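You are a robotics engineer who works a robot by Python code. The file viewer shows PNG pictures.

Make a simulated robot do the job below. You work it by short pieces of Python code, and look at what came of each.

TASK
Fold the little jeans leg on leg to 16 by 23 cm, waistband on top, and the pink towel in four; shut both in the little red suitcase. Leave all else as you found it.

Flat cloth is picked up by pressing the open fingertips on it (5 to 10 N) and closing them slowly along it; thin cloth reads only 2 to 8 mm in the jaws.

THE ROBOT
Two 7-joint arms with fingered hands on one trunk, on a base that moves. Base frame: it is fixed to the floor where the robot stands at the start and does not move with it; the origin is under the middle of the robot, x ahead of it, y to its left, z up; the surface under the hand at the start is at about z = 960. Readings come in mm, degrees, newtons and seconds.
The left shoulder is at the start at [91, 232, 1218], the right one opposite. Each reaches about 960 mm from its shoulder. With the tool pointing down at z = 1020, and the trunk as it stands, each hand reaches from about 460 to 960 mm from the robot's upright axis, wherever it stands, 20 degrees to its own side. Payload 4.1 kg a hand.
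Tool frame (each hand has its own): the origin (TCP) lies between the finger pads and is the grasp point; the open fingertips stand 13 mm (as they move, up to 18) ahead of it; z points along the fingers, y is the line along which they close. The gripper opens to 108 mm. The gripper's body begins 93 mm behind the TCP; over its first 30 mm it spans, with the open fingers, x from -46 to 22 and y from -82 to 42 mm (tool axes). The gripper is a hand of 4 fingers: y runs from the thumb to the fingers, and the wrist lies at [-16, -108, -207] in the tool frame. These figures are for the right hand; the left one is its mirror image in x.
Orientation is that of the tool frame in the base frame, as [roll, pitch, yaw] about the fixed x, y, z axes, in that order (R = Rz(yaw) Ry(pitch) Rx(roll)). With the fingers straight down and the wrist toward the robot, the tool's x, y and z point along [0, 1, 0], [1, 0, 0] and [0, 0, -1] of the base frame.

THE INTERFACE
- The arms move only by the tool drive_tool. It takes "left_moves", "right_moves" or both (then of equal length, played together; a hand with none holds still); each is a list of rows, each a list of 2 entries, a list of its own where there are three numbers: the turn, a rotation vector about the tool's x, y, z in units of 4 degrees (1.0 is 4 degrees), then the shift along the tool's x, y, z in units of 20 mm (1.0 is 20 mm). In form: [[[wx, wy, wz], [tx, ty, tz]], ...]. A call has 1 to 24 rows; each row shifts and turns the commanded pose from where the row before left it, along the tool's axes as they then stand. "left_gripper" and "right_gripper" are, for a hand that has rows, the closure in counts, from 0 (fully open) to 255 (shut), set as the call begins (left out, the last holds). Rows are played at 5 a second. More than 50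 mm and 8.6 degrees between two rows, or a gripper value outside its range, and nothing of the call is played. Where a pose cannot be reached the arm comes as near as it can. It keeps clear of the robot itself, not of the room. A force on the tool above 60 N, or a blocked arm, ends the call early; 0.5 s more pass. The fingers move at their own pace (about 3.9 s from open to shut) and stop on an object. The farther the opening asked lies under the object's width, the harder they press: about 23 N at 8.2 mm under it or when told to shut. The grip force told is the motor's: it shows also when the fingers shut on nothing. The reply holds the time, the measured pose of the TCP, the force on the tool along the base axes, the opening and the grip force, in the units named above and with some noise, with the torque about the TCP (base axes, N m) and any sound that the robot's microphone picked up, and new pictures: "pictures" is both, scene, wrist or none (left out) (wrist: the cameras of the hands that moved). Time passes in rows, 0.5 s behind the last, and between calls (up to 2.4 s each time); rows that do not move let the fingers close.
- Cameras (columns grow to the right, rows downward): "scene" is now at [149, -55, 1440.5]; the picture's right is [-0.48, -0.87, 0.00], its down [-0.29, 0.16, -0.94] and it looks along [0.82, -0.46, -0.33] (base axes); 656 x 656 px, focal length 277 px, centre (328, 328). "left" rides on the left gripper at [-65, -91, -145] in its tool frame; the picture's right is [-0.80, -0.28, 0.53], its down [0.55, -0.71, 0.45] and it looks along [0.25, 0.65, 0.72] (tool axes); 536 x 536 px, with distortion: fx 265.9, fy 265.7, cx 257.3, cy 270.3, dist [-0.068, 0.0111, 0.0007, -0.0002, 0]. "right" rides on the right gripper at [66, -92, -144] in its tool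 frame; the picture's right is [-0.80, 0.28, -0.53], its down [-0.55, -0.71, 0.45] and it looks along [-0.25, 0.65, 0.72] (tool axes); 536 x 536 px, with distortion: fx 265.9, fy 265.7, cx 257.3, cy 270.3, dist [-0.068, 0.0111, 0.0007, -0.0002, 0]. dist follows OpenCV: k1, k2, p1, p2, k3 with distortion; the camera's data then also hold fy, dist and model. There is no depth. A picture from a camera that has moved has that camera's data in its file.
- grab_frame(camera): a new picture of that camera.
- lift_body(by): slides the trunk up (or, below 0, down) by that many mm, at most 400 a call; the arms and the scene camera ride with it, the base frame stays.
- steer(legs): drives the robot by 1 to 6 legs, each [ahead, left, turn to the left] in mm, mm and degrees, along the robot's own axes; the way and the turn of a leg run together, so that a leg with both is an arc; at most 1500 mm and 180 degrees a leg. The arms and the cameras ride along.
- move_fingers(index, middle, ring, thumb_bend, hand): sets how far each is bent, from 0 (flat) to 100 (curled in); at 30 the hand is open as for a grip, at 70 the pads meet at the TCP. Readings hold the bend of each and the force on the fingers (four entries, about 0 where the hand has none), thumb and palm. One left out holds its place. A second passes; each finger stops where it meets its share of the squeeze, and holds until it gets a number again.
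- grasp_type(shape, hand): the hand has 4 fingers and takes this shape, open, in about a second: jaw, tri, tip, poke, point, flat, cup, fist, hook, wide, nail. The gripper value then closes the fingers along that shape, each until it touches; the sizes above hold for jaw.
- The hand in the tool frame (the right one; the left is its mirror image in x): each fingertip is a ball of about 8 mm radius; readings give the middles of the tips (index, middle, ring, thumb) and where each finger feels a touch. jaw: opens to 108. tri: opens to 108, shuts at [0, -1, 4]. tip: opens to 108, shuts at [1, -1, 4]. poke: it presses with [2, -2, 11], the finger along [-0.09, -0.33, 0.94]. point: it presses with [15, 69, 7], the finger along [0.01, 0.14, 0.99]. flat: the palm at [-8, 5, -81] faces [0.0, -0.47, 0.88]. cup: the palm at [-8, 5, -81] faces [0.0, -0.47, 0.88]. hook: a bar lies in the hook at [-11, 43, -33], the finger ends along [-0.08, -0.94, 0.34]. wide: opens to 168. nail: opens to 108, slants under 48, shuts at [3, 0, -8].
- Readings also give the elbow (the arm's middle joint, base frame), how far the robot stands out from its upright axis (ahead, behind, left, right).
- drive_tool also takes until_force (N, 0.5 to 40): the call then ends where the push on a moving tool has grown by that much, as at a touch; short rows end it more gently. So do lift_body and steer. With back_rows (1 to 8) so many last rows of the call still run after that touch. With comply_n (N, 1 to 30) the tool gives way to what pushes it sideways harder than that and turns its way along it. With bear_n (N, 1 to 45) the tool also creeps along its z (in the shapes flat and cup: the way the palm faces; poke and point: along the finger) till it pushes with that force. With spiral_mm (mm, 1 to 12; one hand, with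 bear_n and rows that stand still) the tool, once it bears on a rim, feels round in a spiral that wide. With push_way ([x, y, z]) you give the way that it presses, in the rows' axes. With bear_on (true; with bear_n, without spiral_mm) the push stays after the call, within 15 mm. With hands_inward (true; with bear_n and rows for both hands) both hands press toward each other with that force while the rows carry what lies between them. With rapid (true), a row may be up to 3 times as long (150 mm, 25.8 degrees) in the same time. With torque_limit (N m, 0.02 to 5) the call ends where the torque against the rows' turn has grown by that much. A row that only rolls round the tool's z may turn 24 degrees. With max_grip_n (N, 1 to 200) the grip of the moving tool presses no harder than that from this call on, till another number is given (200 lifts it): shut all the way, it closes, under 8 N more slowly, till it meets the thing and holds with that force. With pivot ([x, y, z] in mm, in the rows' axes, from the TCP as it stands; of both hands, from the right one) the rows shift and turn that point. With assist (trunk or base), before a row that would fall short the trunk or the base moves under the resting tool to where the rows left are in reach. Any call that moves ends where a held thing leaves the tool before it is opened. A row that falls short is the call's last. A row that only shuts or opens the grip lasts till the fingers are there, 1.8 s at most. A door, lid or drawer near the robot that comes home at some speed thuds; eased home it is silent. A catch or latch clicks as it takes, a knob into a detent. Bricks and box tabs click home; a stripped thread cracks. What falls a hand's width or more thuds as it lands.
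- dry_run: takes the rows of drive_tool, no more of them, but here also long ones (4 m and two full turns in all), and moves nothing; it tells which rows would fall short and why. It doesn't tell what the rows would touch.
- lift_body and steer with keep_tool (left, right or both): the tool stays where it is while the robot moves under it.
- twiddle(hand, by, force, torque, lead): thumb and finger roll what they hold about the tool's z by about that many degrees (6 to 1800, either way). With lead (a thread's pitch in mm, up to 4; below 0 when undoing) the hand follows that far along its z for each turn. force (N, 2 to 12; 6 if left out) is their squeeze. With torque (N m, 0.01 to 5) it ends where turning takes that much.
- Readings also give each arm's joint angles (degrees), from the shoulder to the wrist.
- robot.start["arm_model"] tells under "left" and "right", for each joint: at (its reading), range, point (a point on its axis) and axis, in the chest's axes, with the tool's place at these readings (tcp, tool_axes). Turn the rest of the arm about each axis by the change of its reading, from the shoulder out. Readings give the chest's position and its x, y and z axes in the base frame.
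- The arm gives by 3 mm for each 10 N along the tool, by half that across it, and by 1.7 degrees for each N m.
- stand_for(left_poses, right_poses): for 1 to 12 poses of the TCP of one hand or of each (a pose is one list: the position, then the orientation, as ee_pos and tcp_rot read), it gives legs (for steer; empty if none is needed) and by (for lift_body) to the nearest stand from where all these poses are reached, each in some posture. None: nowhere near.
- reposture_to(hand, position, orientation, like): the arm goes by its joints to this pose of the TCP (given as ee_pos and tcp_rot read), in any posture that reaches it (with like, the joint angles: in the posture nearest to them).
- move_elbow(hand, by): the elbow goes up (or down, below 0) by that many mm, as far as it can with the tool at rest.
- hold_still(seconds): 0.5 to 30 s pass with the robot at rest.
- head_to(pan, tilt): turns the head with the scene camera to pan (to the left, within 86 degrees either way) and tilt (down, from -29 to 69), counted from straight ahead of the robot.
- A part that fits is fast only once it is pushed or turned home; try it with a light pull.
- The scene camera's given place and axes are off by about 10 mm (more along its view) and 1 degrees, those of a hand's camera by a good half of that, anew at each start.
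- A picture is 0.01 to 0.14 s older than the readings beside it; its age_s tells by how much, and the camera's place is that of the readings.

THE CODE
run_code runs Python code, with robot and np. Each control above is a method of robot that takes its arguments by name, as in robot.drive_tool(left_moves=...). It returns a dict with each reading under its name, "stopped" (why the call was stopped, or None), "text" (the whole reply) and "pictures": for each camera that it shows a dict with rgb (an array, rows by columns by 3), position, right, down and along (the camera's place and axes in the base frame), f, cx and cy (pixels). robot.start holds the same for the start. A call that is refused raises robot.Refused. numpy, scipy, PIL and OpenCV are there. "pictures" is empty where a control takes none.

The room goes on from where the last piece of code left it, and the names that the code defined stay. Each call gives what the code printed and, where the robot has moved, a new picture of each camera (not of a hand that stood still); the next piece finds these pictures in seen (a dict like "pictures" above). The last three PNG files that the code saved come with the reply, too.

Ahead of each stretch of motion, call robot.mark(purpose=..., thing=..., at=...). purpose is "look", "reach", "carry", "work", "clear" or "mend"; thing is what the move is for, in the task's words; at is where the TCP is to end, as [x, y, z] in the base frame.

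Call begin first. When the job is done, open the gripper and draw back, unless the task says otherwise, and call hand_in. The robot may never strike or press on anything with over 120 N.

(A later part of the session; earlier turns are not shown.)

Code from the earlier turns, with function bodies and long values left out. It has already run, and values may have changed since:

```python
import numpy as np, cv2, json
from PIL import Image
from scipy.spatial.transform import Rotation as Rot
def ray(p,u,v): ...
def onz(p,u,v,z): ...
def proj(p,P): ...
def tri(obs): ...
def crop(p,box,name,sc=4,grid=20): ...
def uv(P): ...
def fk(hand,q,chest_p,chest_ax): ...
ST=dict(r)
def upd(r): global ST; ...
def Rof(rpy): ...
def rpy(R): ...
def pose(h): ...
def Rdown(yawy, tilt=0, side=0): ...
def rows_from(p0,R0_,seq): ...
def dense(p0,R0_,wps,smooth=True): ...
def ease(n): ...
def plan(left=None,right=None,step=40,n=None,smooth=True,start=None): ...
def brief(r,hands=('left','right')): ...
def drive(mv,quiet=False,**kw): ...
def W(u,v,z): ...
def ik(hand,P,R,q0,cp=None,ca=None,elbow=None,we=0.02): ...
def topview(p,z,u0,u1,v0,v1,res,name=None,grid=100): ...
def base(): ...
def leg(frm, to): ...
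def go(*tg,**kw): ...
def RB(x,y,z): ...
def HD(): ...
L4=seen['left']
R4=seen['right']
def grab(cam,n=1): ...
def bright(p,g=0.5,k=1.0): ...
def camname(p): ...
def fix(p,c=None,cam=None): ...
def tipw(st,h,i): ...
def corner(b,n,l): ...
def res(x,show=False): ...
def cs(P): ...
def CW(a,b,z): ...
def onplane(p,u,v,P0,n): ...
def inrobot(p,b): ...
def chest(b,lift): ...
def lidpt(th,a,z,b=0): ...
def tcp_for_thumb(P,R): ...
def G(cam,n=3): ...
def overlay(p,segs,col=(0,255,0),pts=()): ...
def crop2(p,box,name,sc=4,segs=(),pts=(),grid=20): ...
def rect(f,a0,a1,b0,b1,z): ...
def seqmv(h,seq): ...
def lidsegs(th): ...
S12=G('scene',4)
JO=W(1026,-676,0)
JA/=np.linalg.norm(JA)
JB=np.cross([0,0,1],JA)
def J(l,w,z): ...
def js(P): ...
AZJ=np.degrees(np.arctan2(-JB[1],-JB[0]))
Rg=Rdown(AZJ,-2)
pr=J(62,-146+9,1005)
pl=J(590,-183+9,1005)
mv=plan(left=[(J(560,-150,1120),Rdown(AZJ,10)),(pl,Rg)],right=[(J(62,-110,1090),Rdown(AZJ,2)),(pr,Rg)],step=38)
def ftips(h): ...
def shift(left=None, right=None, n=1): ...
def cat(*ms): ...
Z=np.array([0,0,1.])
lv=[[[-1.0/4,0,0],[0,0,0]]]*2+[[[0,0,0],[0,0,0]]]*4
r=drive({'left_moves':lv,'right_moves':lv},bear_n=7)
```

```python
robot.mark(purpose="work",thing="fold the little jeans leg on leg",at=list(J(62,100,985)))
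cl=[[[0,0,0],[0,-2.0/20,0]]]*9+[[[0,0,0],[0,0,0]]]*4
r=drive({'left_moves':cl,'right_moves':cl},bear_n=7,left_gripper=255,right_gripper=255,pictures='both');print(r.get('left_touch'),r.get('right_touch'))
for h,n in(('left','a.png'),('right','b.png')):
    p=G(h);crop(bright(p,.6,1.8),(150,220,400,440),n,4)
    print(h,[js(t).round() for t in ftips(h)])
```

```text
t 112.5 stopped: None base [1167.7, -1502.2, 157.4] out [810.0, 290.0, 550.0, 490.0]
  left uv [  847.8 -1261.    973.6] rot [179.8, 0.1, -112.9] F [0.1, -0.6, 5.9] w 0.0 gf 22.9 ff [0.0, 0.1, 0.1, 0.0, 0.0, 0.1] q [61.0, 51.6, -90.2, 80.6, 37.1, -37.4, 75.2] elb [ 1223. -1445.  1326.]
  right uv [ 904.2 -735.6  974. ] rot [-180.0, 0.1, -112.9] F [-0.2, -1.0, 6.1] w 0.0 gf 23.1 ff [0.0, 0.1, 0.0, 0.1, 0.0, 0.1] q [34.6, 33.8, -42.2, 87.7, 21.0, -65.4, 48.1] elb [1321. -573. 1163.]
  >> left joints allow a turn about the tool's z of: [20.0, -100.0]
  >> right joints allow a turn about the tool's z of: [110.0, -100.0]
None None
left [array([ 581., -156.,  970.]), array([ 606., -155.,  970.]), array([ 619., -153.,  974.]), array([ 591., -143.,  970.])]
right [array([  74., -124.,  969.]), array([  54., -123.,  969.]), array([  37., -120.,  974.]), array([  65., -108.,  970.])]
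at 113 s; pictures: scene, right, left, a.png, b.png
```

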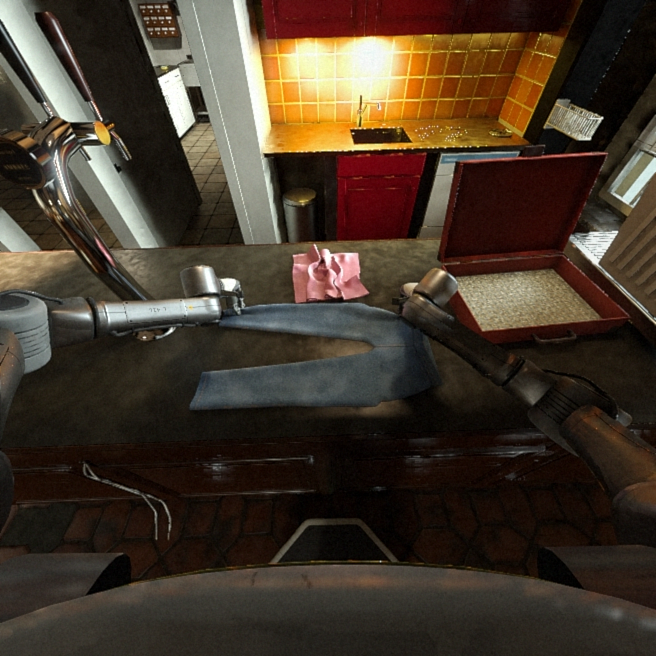

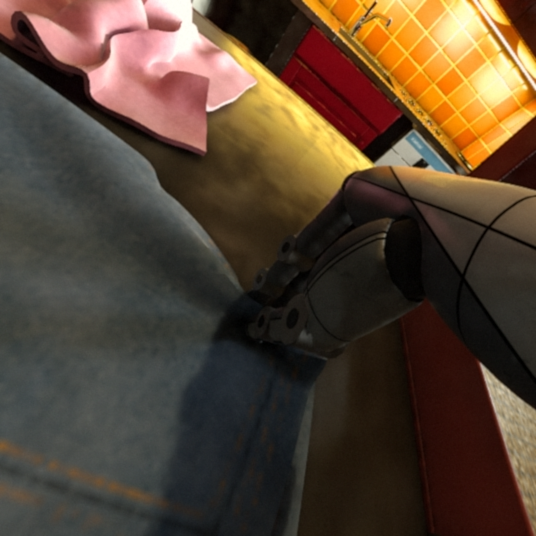

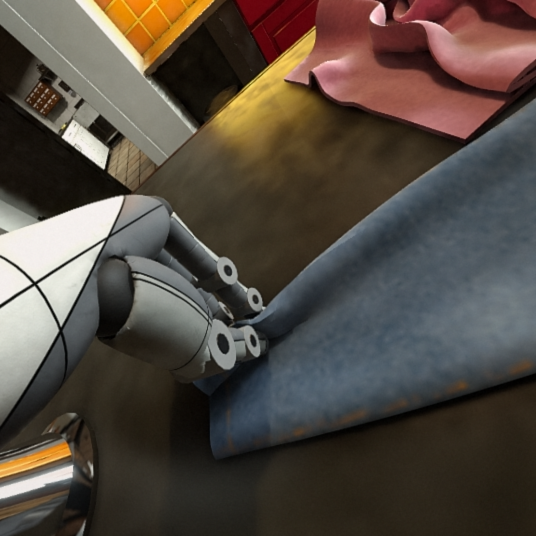

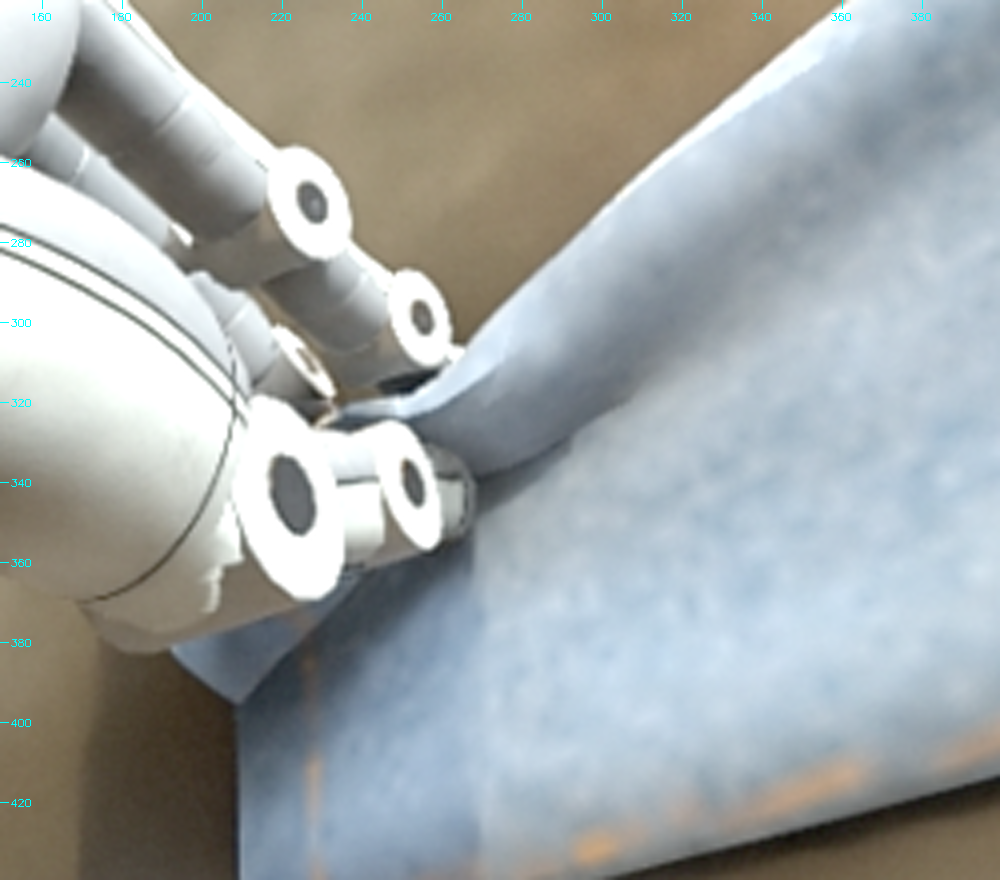

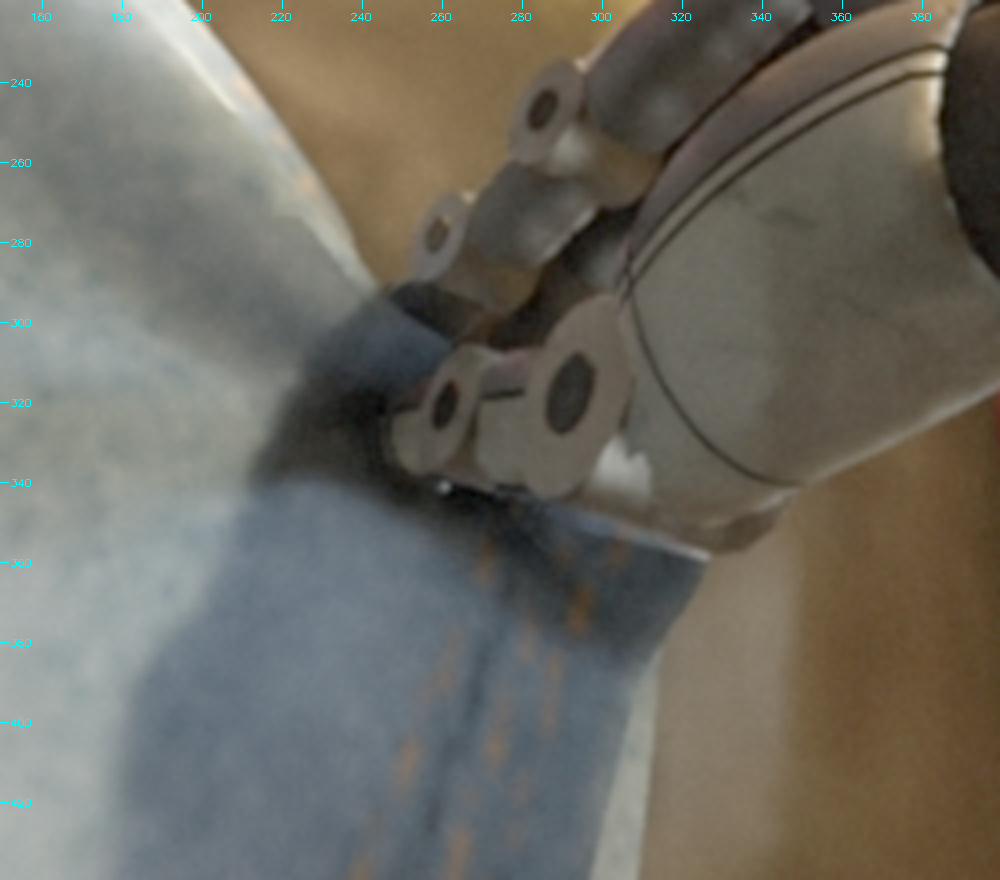

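```python
TZ=960.
def pin(P,R,d=3.): return P-R@np.array([0,0,d])
def wp(l,w,h,tl=0,az=None):
    R=Rdown(AZJ if az is None else az,tl);return (pin(J(l,w,TZ+h),R),R)
print(js(pose('left')[0]),js(pose('right')[0]))
mv=plan(left=[wp(593,-128,68),wp(594,-72,110),wp(594,0,122,5)],right=[wp(63,-99,54),wp(63,-58,91),wp(63,0,106,5)],n=11)
print(robot.dry_run(**mv)['text'].split('\n')[0])
r=drive(mv,pictures='both')
```

```text
[ 591.71 -154.64  973.6 ] [  64.42 -119.29  974.  ]
every row is in reach
t 115.2 stopped: None base [1167.7, -1502.2, 157.4] out [650.0, 290.0, 650.0, 560.0]
  left uv [ 1001.8 -1269.8  1083.4] rot [174.9, -0.1, -112.9] F [-1.9, 0.7, 0.3] w 0.0 gf 22.8 ff [0.0, 0.1, 0.0, 0.0, 0.1, 0.0] q [57.1, 75.3, -86.9, 123.5, 19.9, -54.4, 91.6] elb [ 1319. -1550.  1396.]
  right uv [1023.4 -739.1 1064.6] rot [174.8, 0.1, -112.9] F [-1.6, -1.1, -0.1] w 0.0 gf 22.8 ff [0.0, 0.0, 0.0, 0.1, 0.0, 0.1] q [23.4, 42.9, -38.1, 122.0, 14.9, -81.6, 55.8] elb [1395. -512. 1158.]
  >> left joints allow a turn about the tool's z of: [50.0, -100.0]
  >> right joints allow a turn about the tool's z of: [50.0, -250.0]
at 115 s; pictures: scene, right, left
```

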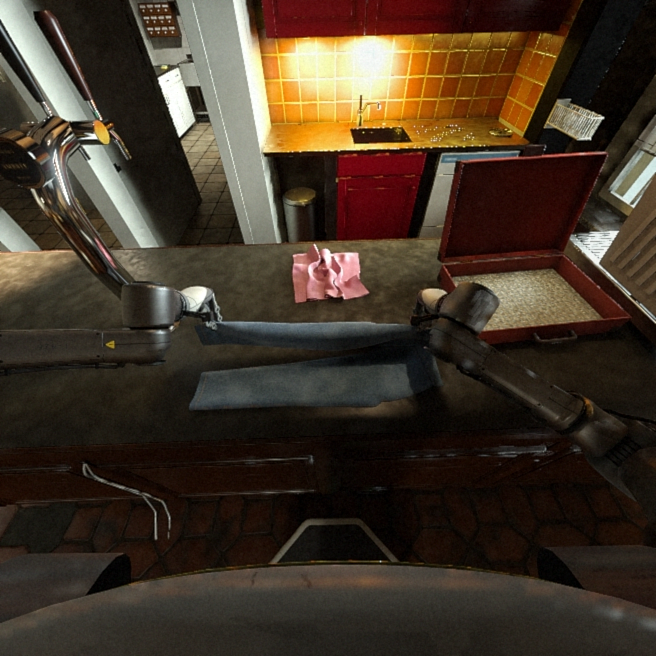

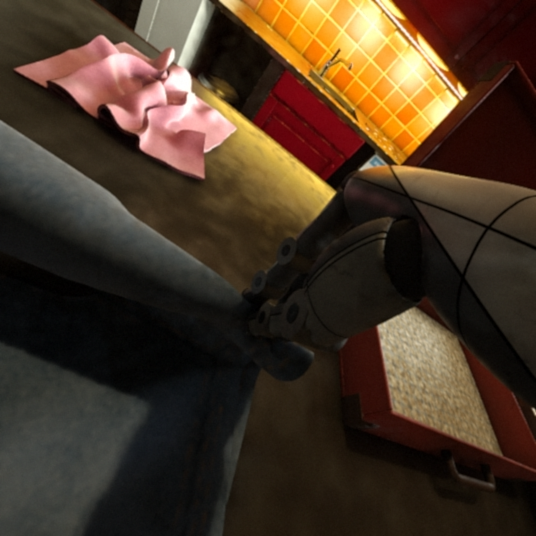

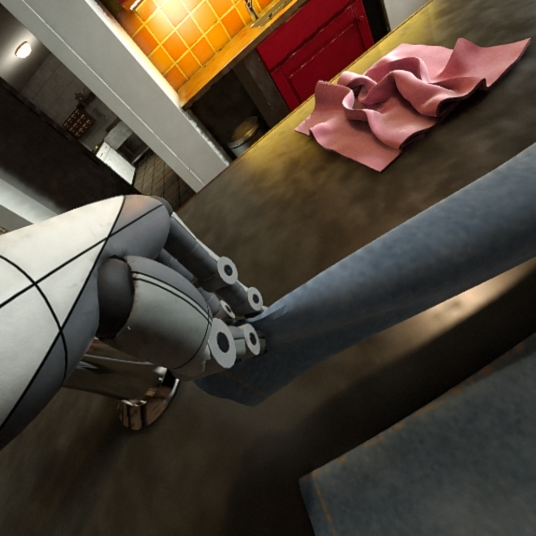

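```python
Sx=G('scene',4);Rx=G('right',4);Lx=G('left',2)
crop(bright(Sx,.6,1.8),(170,280,470,430),'a.png',5)
crop(bright(Rx,.5,2.5),(0,100,400,536),'b.png',3)
crop(bright(Lx,.6,2),(150,120,536,500),'c.png',3)
```

```text
at 116 s; pictures: a.png, b.png, c.png
```

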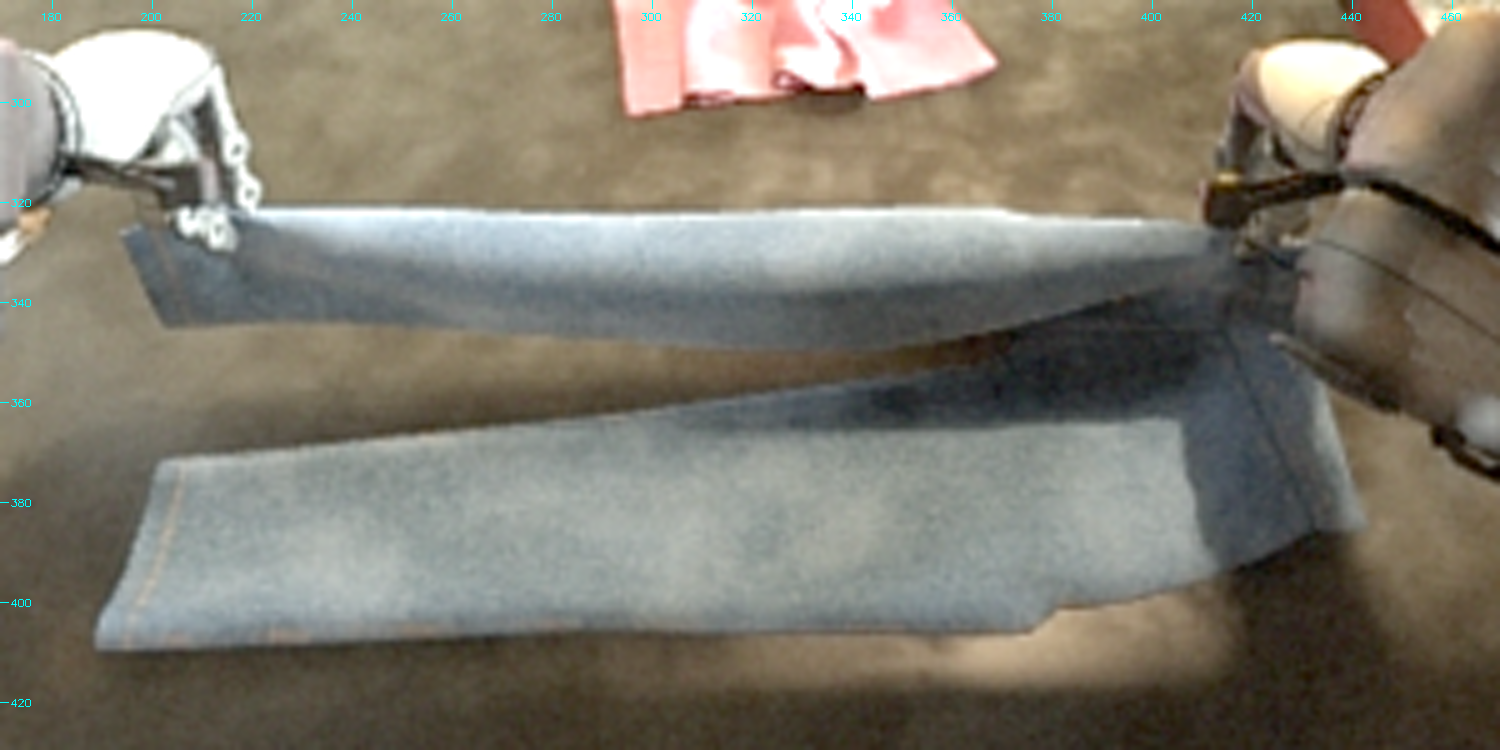

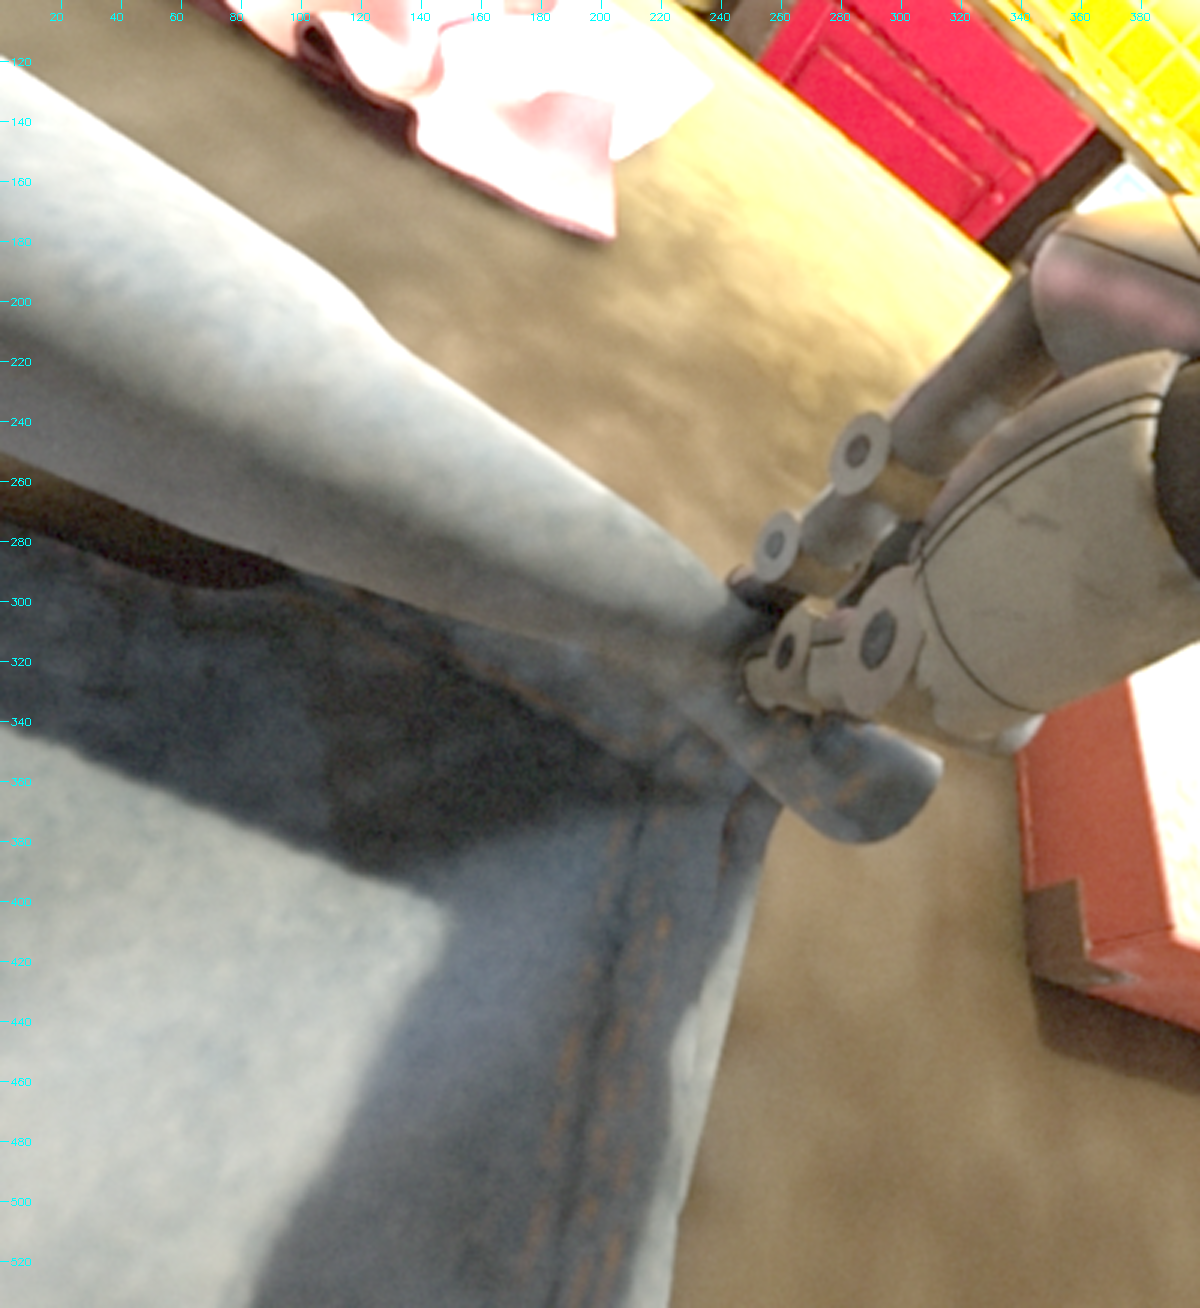

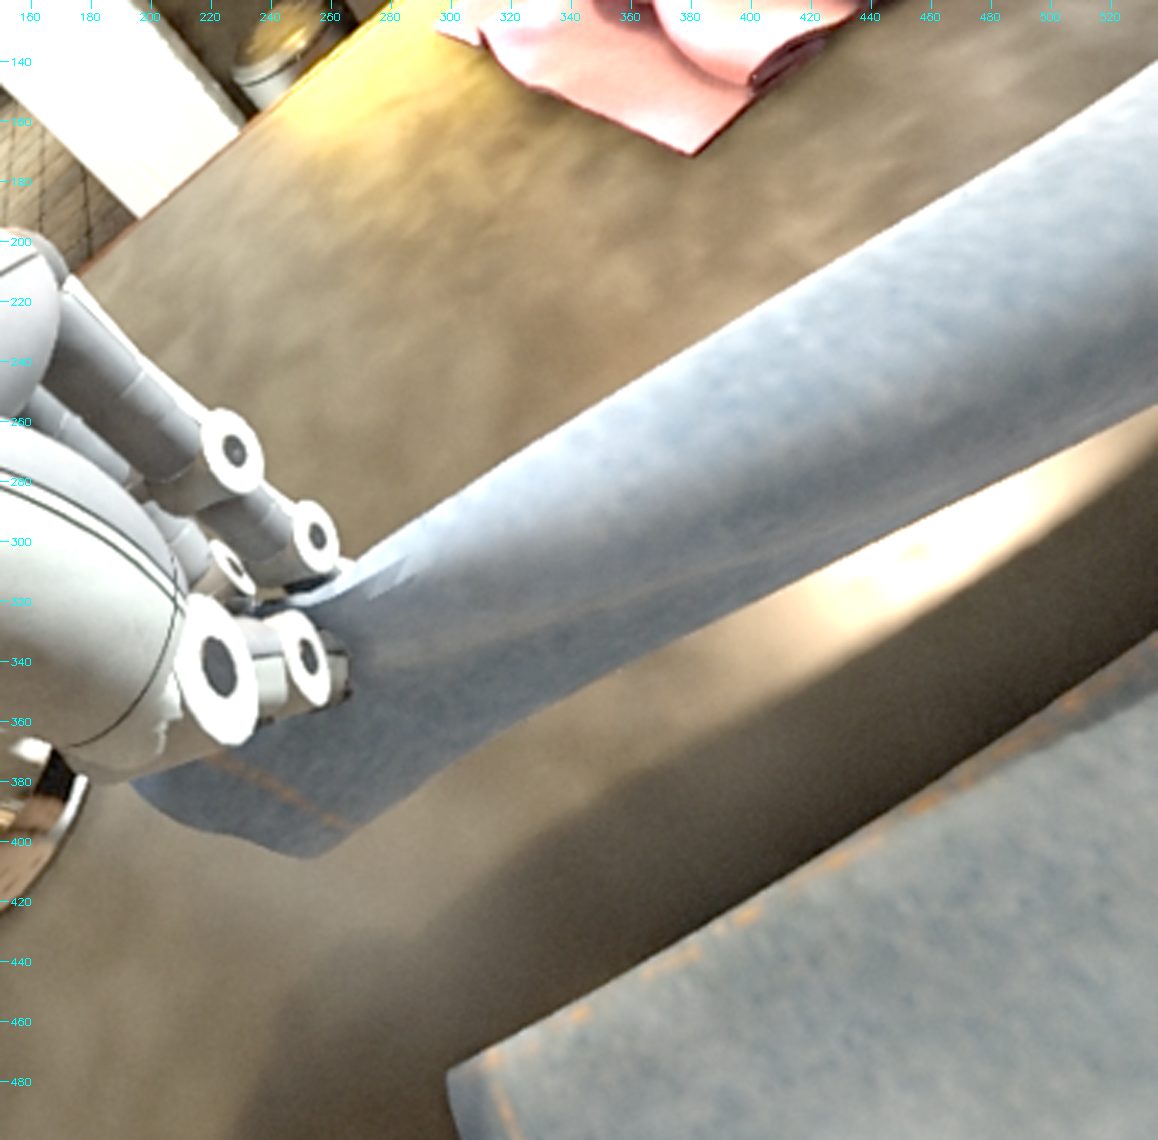

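```python
mv=plan(left=[wp(594,52,108,22),wp(594,86,82,35),wp(594,122,58,45),wp(594,156,30,50)],right=[wp(63,48,97,22),wp(63,81,77,35),wp(63,103,54,45),wp(63,120,30,50)],n=14)
print(robot.dry_run(**mv)['text'].split('\n')[0])
r=drive(mv,pictures='both')
Sx=G('scene',4);Rx=G('right',4);Lx=G('left',2)
crop(bright(Sx,.6,1.8),(160,300,490,450),'a.png',4)
crop(bright(Rx,.5,2.5),(0,100,400,536),'b.png',2)
crop(bright(Lx,.6,2),(150,120,536,500),'c.png',2)
```

```text
every row is in reach
t 119.2 stopped: None base [1167.7, -1502.2, 157.4] out [500.0, 290.0, 650.0, 490.0]
  left uv [ 1160.3 -1275.2   991.6] rot [130.4, 0.2, -112.8] F [0.6, -2.2, 0.0] w 0.0 gf 22.4 ff [0.1, 0.0, 0.0, 0.1, 0.0, 0.0] q [14.9, 66.0, -85.9, 111.1, -72.9, -77.0, 132.9] elb [ 1451. -1561.  1240.]
  right uv [1145.9 -744.   991.3] rot [130.0, -0.2, -113.1] F [-0.5, -0.3, 1.0] w 0.0 gf 23.0 ff [0.0, 0.0, 0.1, 0.0, 0.0, 0.0] q [-18.7, 30.0, -28.6, 107.8, -90.4, -30.5, 111.7] elb [1666. -581. 1086.]
  >> left joints allow a turn about the tool's z of: [110.0, -180.0]
  >> right joints allow a turn about the tool's z of: [70.0, -310.0]
at 119 s; pictures: scene, right, left, a.png, b.png, c.png
```

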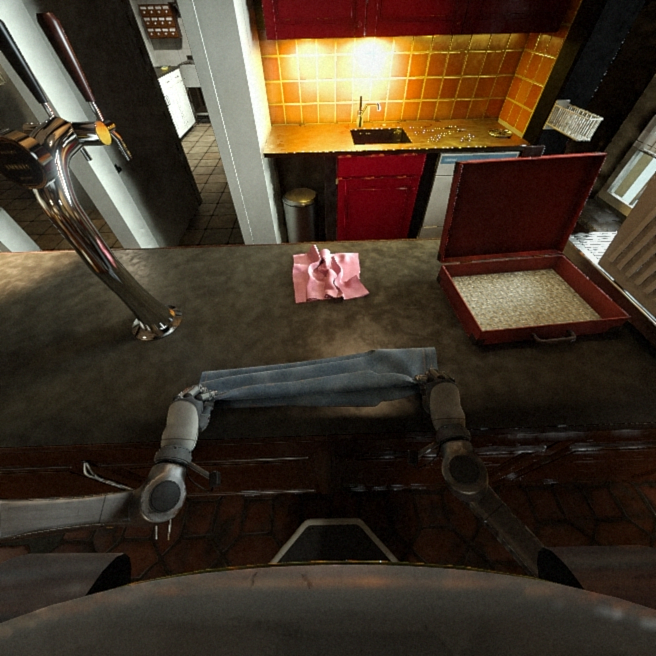

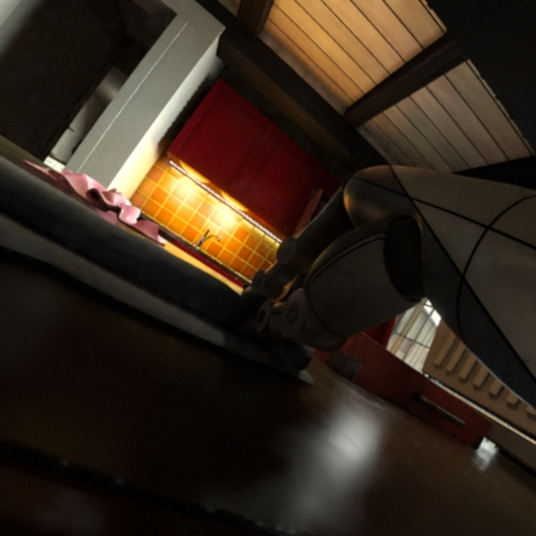

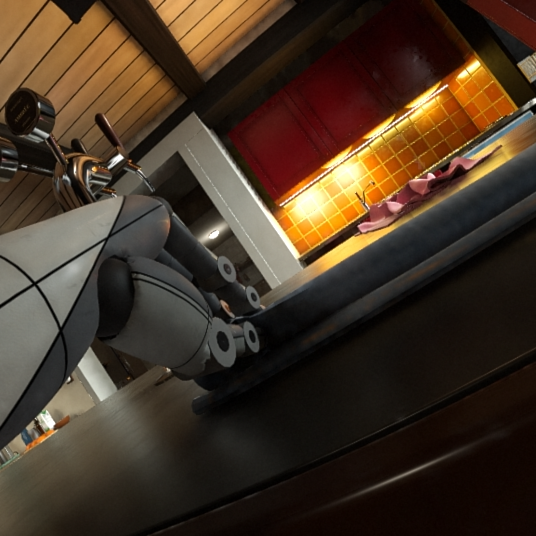

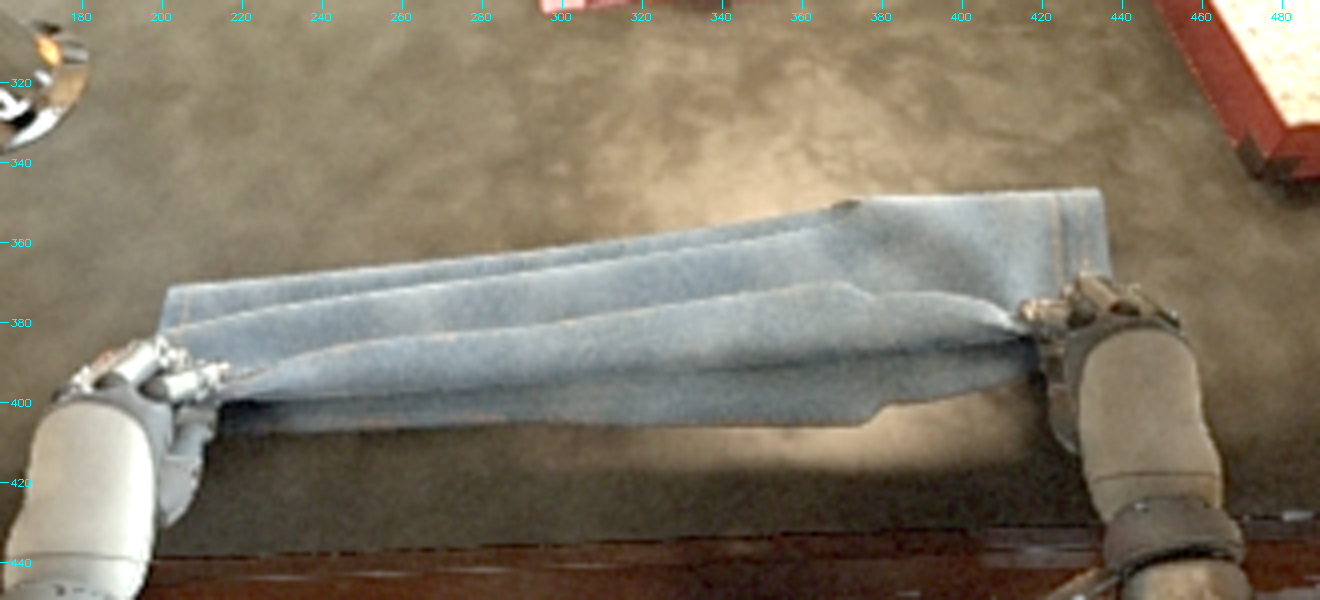

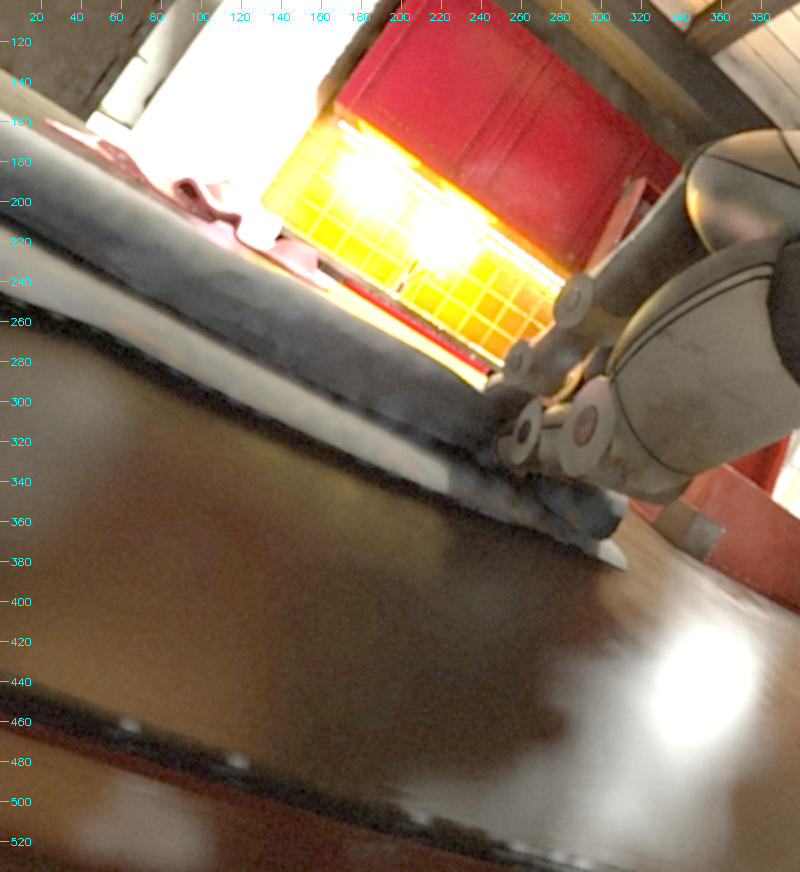

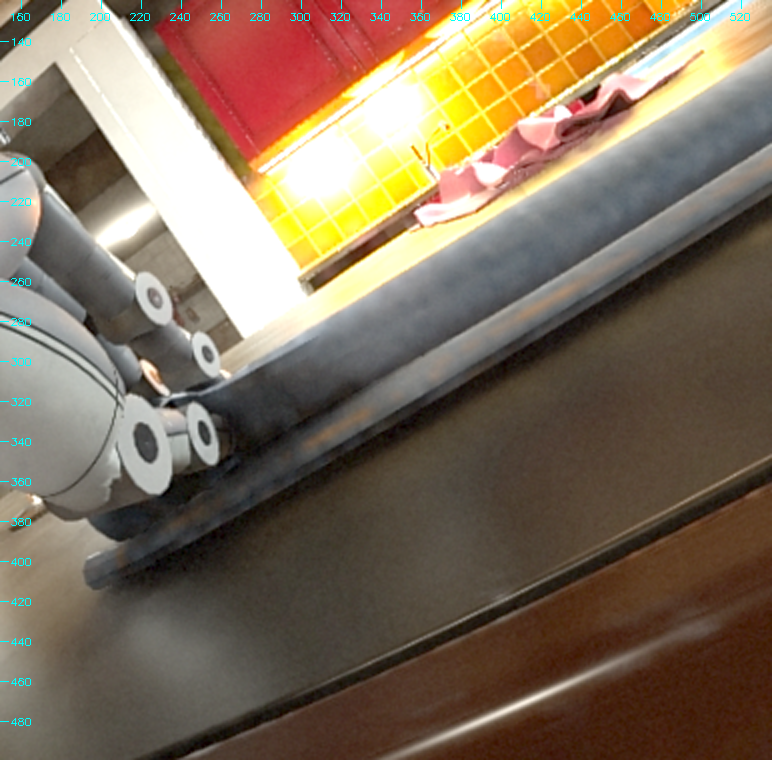

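```python
def jview(p,z,l0,l1,w0,w1,res,name,grid=50,F=None):
    F=F or J
    ls=np.arange(l1,l0,-res);ws=np.arange(w0,w1,res)
    WW,LL=np.meshgrid(ws,ls,indexing='ij')
    o=F(0,0,z);ea=F(1,0,z)-o;eb=F(0,1,z)-o
    P=o+LL[...,None]*ea+WW[...,None]*eb
    px=proj(p,P.reshape(-1,3)).reshape(*LL.shape,2).astype(np.float32)
    c=(P-p['position'])@p['along'];rr=np.linalg.norm(P-p['position'],axis=-1);px[c<0.45*rr]=-10
    im=cv2.remap(np.ascontiguousarray(p['rgb']),px[...,0],px[...,1],cv2.INTER_CUBIC);ov=im.copy()
    for a in range(int(np.ceil(w0/grid))*grid,int(w1),grid):
        y=int(round((a-w0)/res));cv2.line(ov,(0,y),(im.shape[1],y),(0,255,255),1)
        for m in(im,ov):cv2.putText(m,str(a),(2,y-2),0,.4,(0,255,255),1)
    for a in range(int(np.ceil(l0/grid))*grid,int(l1),grid):
        x=int(round((l1-a)/res));cv2.line(ov,(x,0),(x,im.shape[0]),(0,255,255),1)
        for m in(im,ov):cv2.putText(m,str(a),(x+2,12),0,.4,(0,255,255),1)
    im=cv2.addWeighted(im,.75,ov,.25,0)
    if name:Image.fromarray(im).save(name)
    return im
a=jview(bright(S12,.6,1.6),970,-40,700,-40,240,.6,None);b=jview(bright(Sx,.6,1.8),975,-40,700,-40,240,.6,None)
Image.fromarray(np.vstack([a,b])).save('a.png');print(js(Sx['position']))
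```

```text
[ 291.56  478.36 1619.98]
at 119 s; pictures: a.png
```

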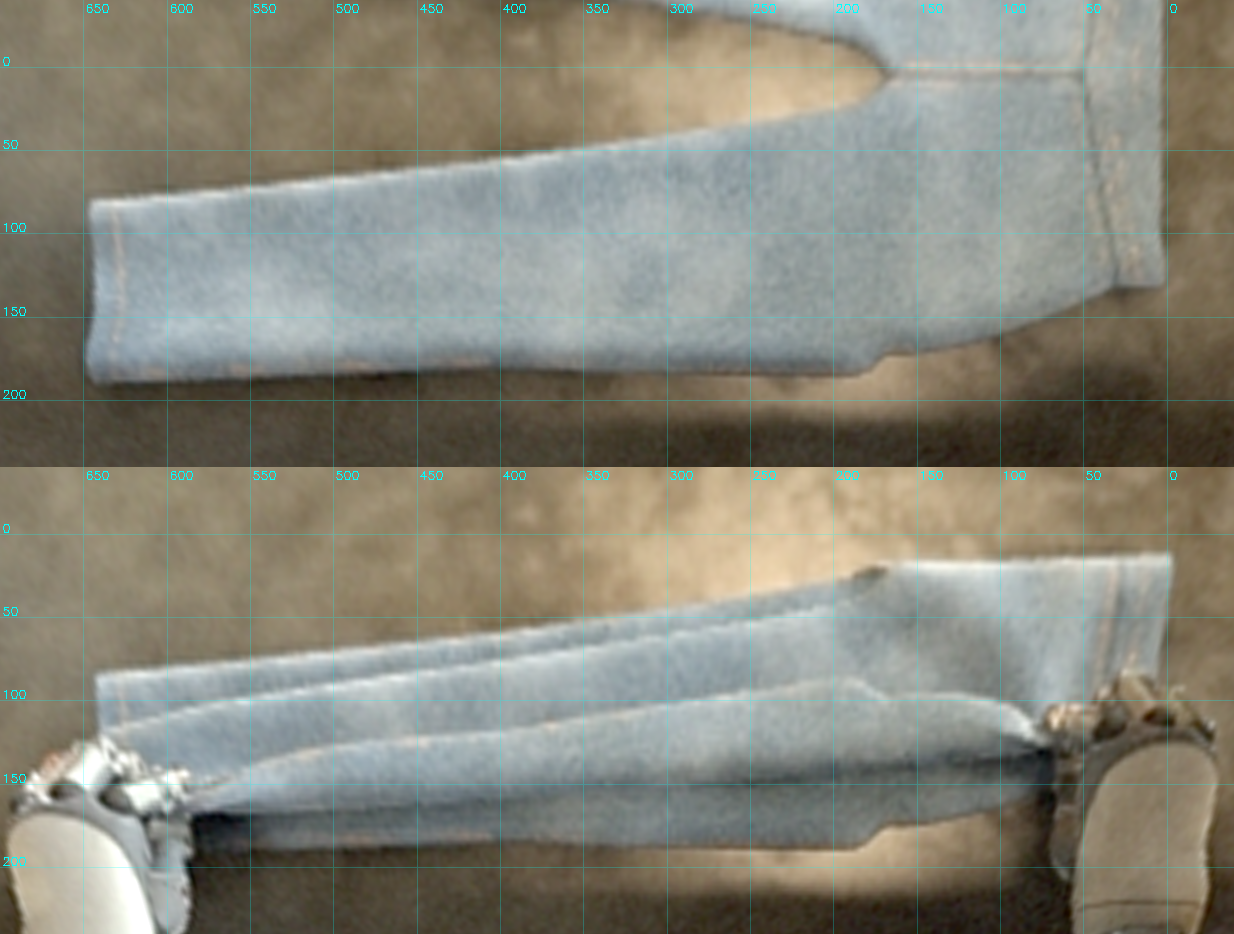

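```python
robot.mark(purpose="mend",thing="line up the upper leg of the little jeans",at=list(J(63,100,986)))
mv=plan(left=[wp(594,122,66,45),wp(594,66,80,42),wp(594,72,58,45),wp(593,102,40,50),wp(592,126,27,50)],right=[wp(63,92,60,45),wp(63,52,78,42),wp(63,58,62,45),wp(63,82,44,50),wp(64,100,28,50)],n=14)
print(robot.dry_run(**mv)['text'].split('\n')[0])
r=drive(mv,pictures='both')
Sx=G('scene',4)
a=jview(bright(S12,.6,1.6),970,-40,700,-40,240,.6,None);b=jview(bright(Sx,.6,1.8),975,-40,700,-40,240,.6,None)
Image.fromarray(np.vstack([a,b])).save('a.png')
```

```text
every row is in reach
t 122.9 stopped: None base [1167.7, -1502.2, 157.4] out [520.0, 290.0, 640.0, 460.0]
  left uv [ 1131.4 -1273.4   988.5] rot [130.0, -0.1, -113.0] F [-0.6, -0.5, 0.7] w 0.0 gf 23.4 ff [0.0, 0.1, 0.0, 0.0, 0.1, 0.0] q [17.6, 64.9, -85.2, 108.4, -70.9, -74.9, 133.4] elb [ 1436. -1555.  1236.]
  right uv [1125.3 -744.   990.4] rot [130.1, 0.3, -112.9] F [-0.3, 1.1, 0.6] w 0.0 gf 22.9 ff [0.1, 0.0, 0.2, 0.0, 0.0, 0.0] q [-17.9, 25.1, -24.0, 106.0, -90.9, -24.6, 109.0] elb [1660. -608. 1071.]
  >> left joints allow a turn about the tool's z of: [300.0, -180.0]
  >> right joints allow a turn about the tool's z of: [60.0, -310.0]
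at 123 s; pictures: scene, right, left, a.png
```

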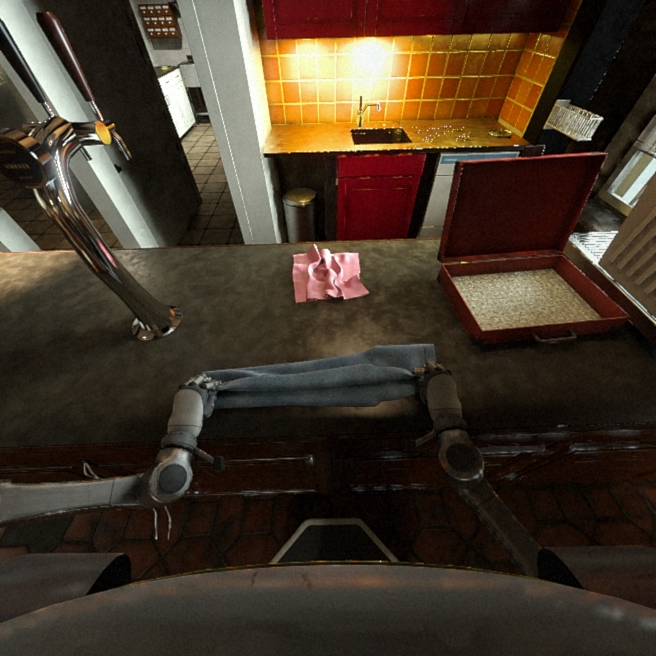

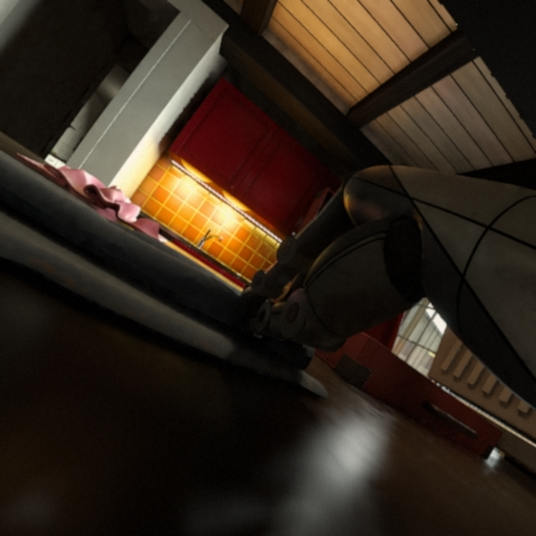

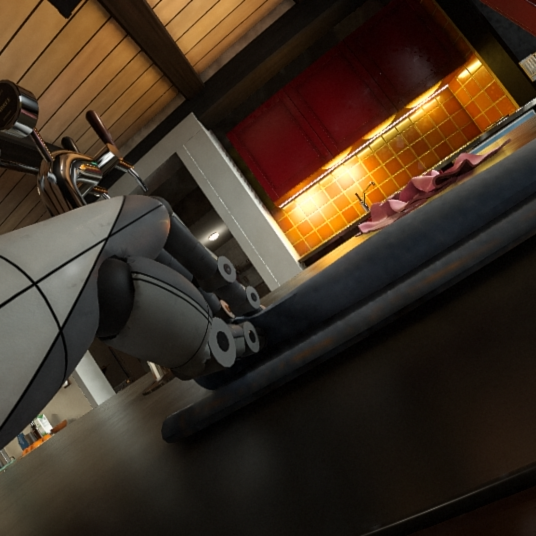

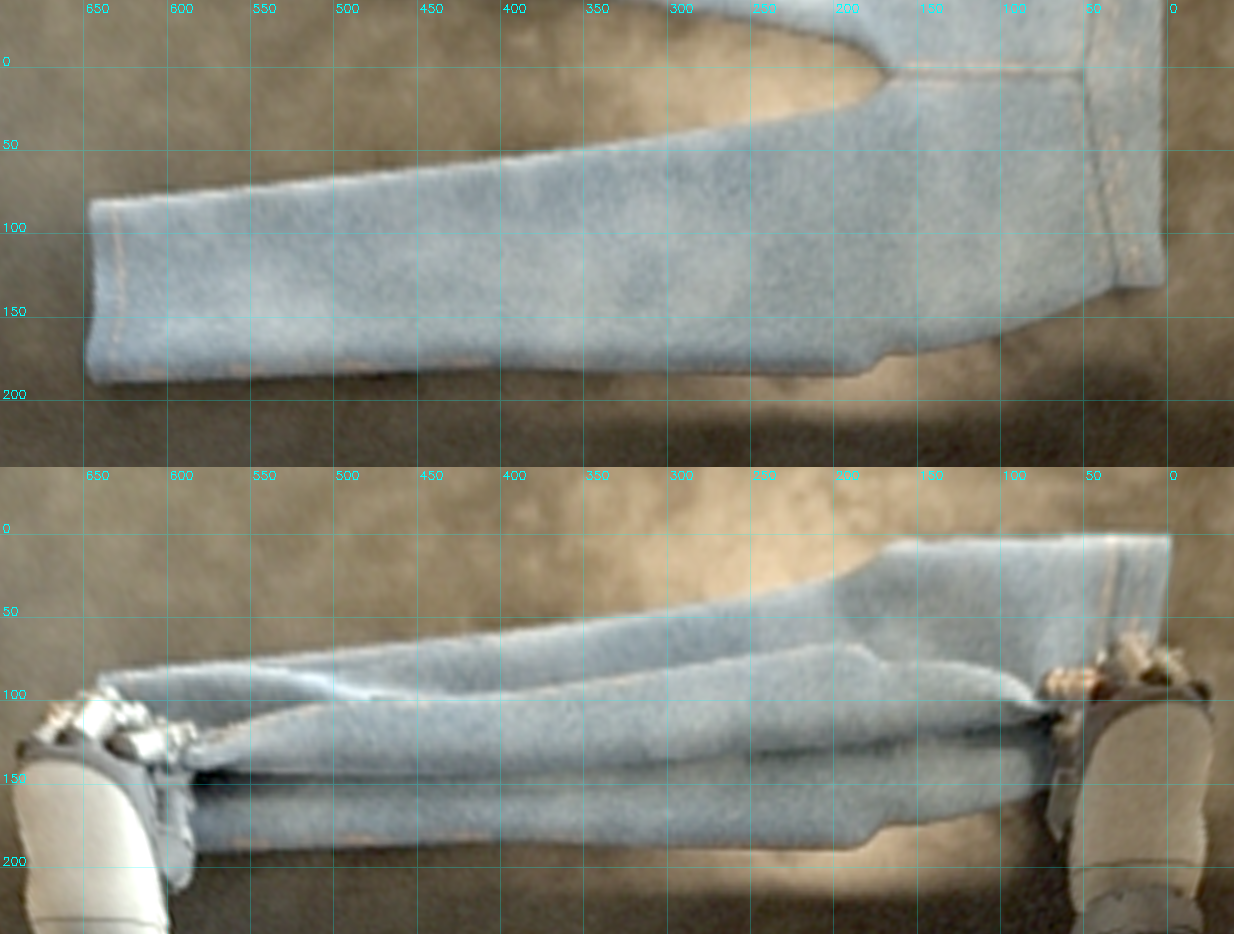

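```python
Sx=G('scene',10)
crop(bright(Sx,.8,2.4),(180,330,450,420),'a.png',6)
crop(bright(G('left',3),.55,3),(150,120,536,460),'c.png',3)
```

```text
at 123 s; pictures: a.png, c.png
```

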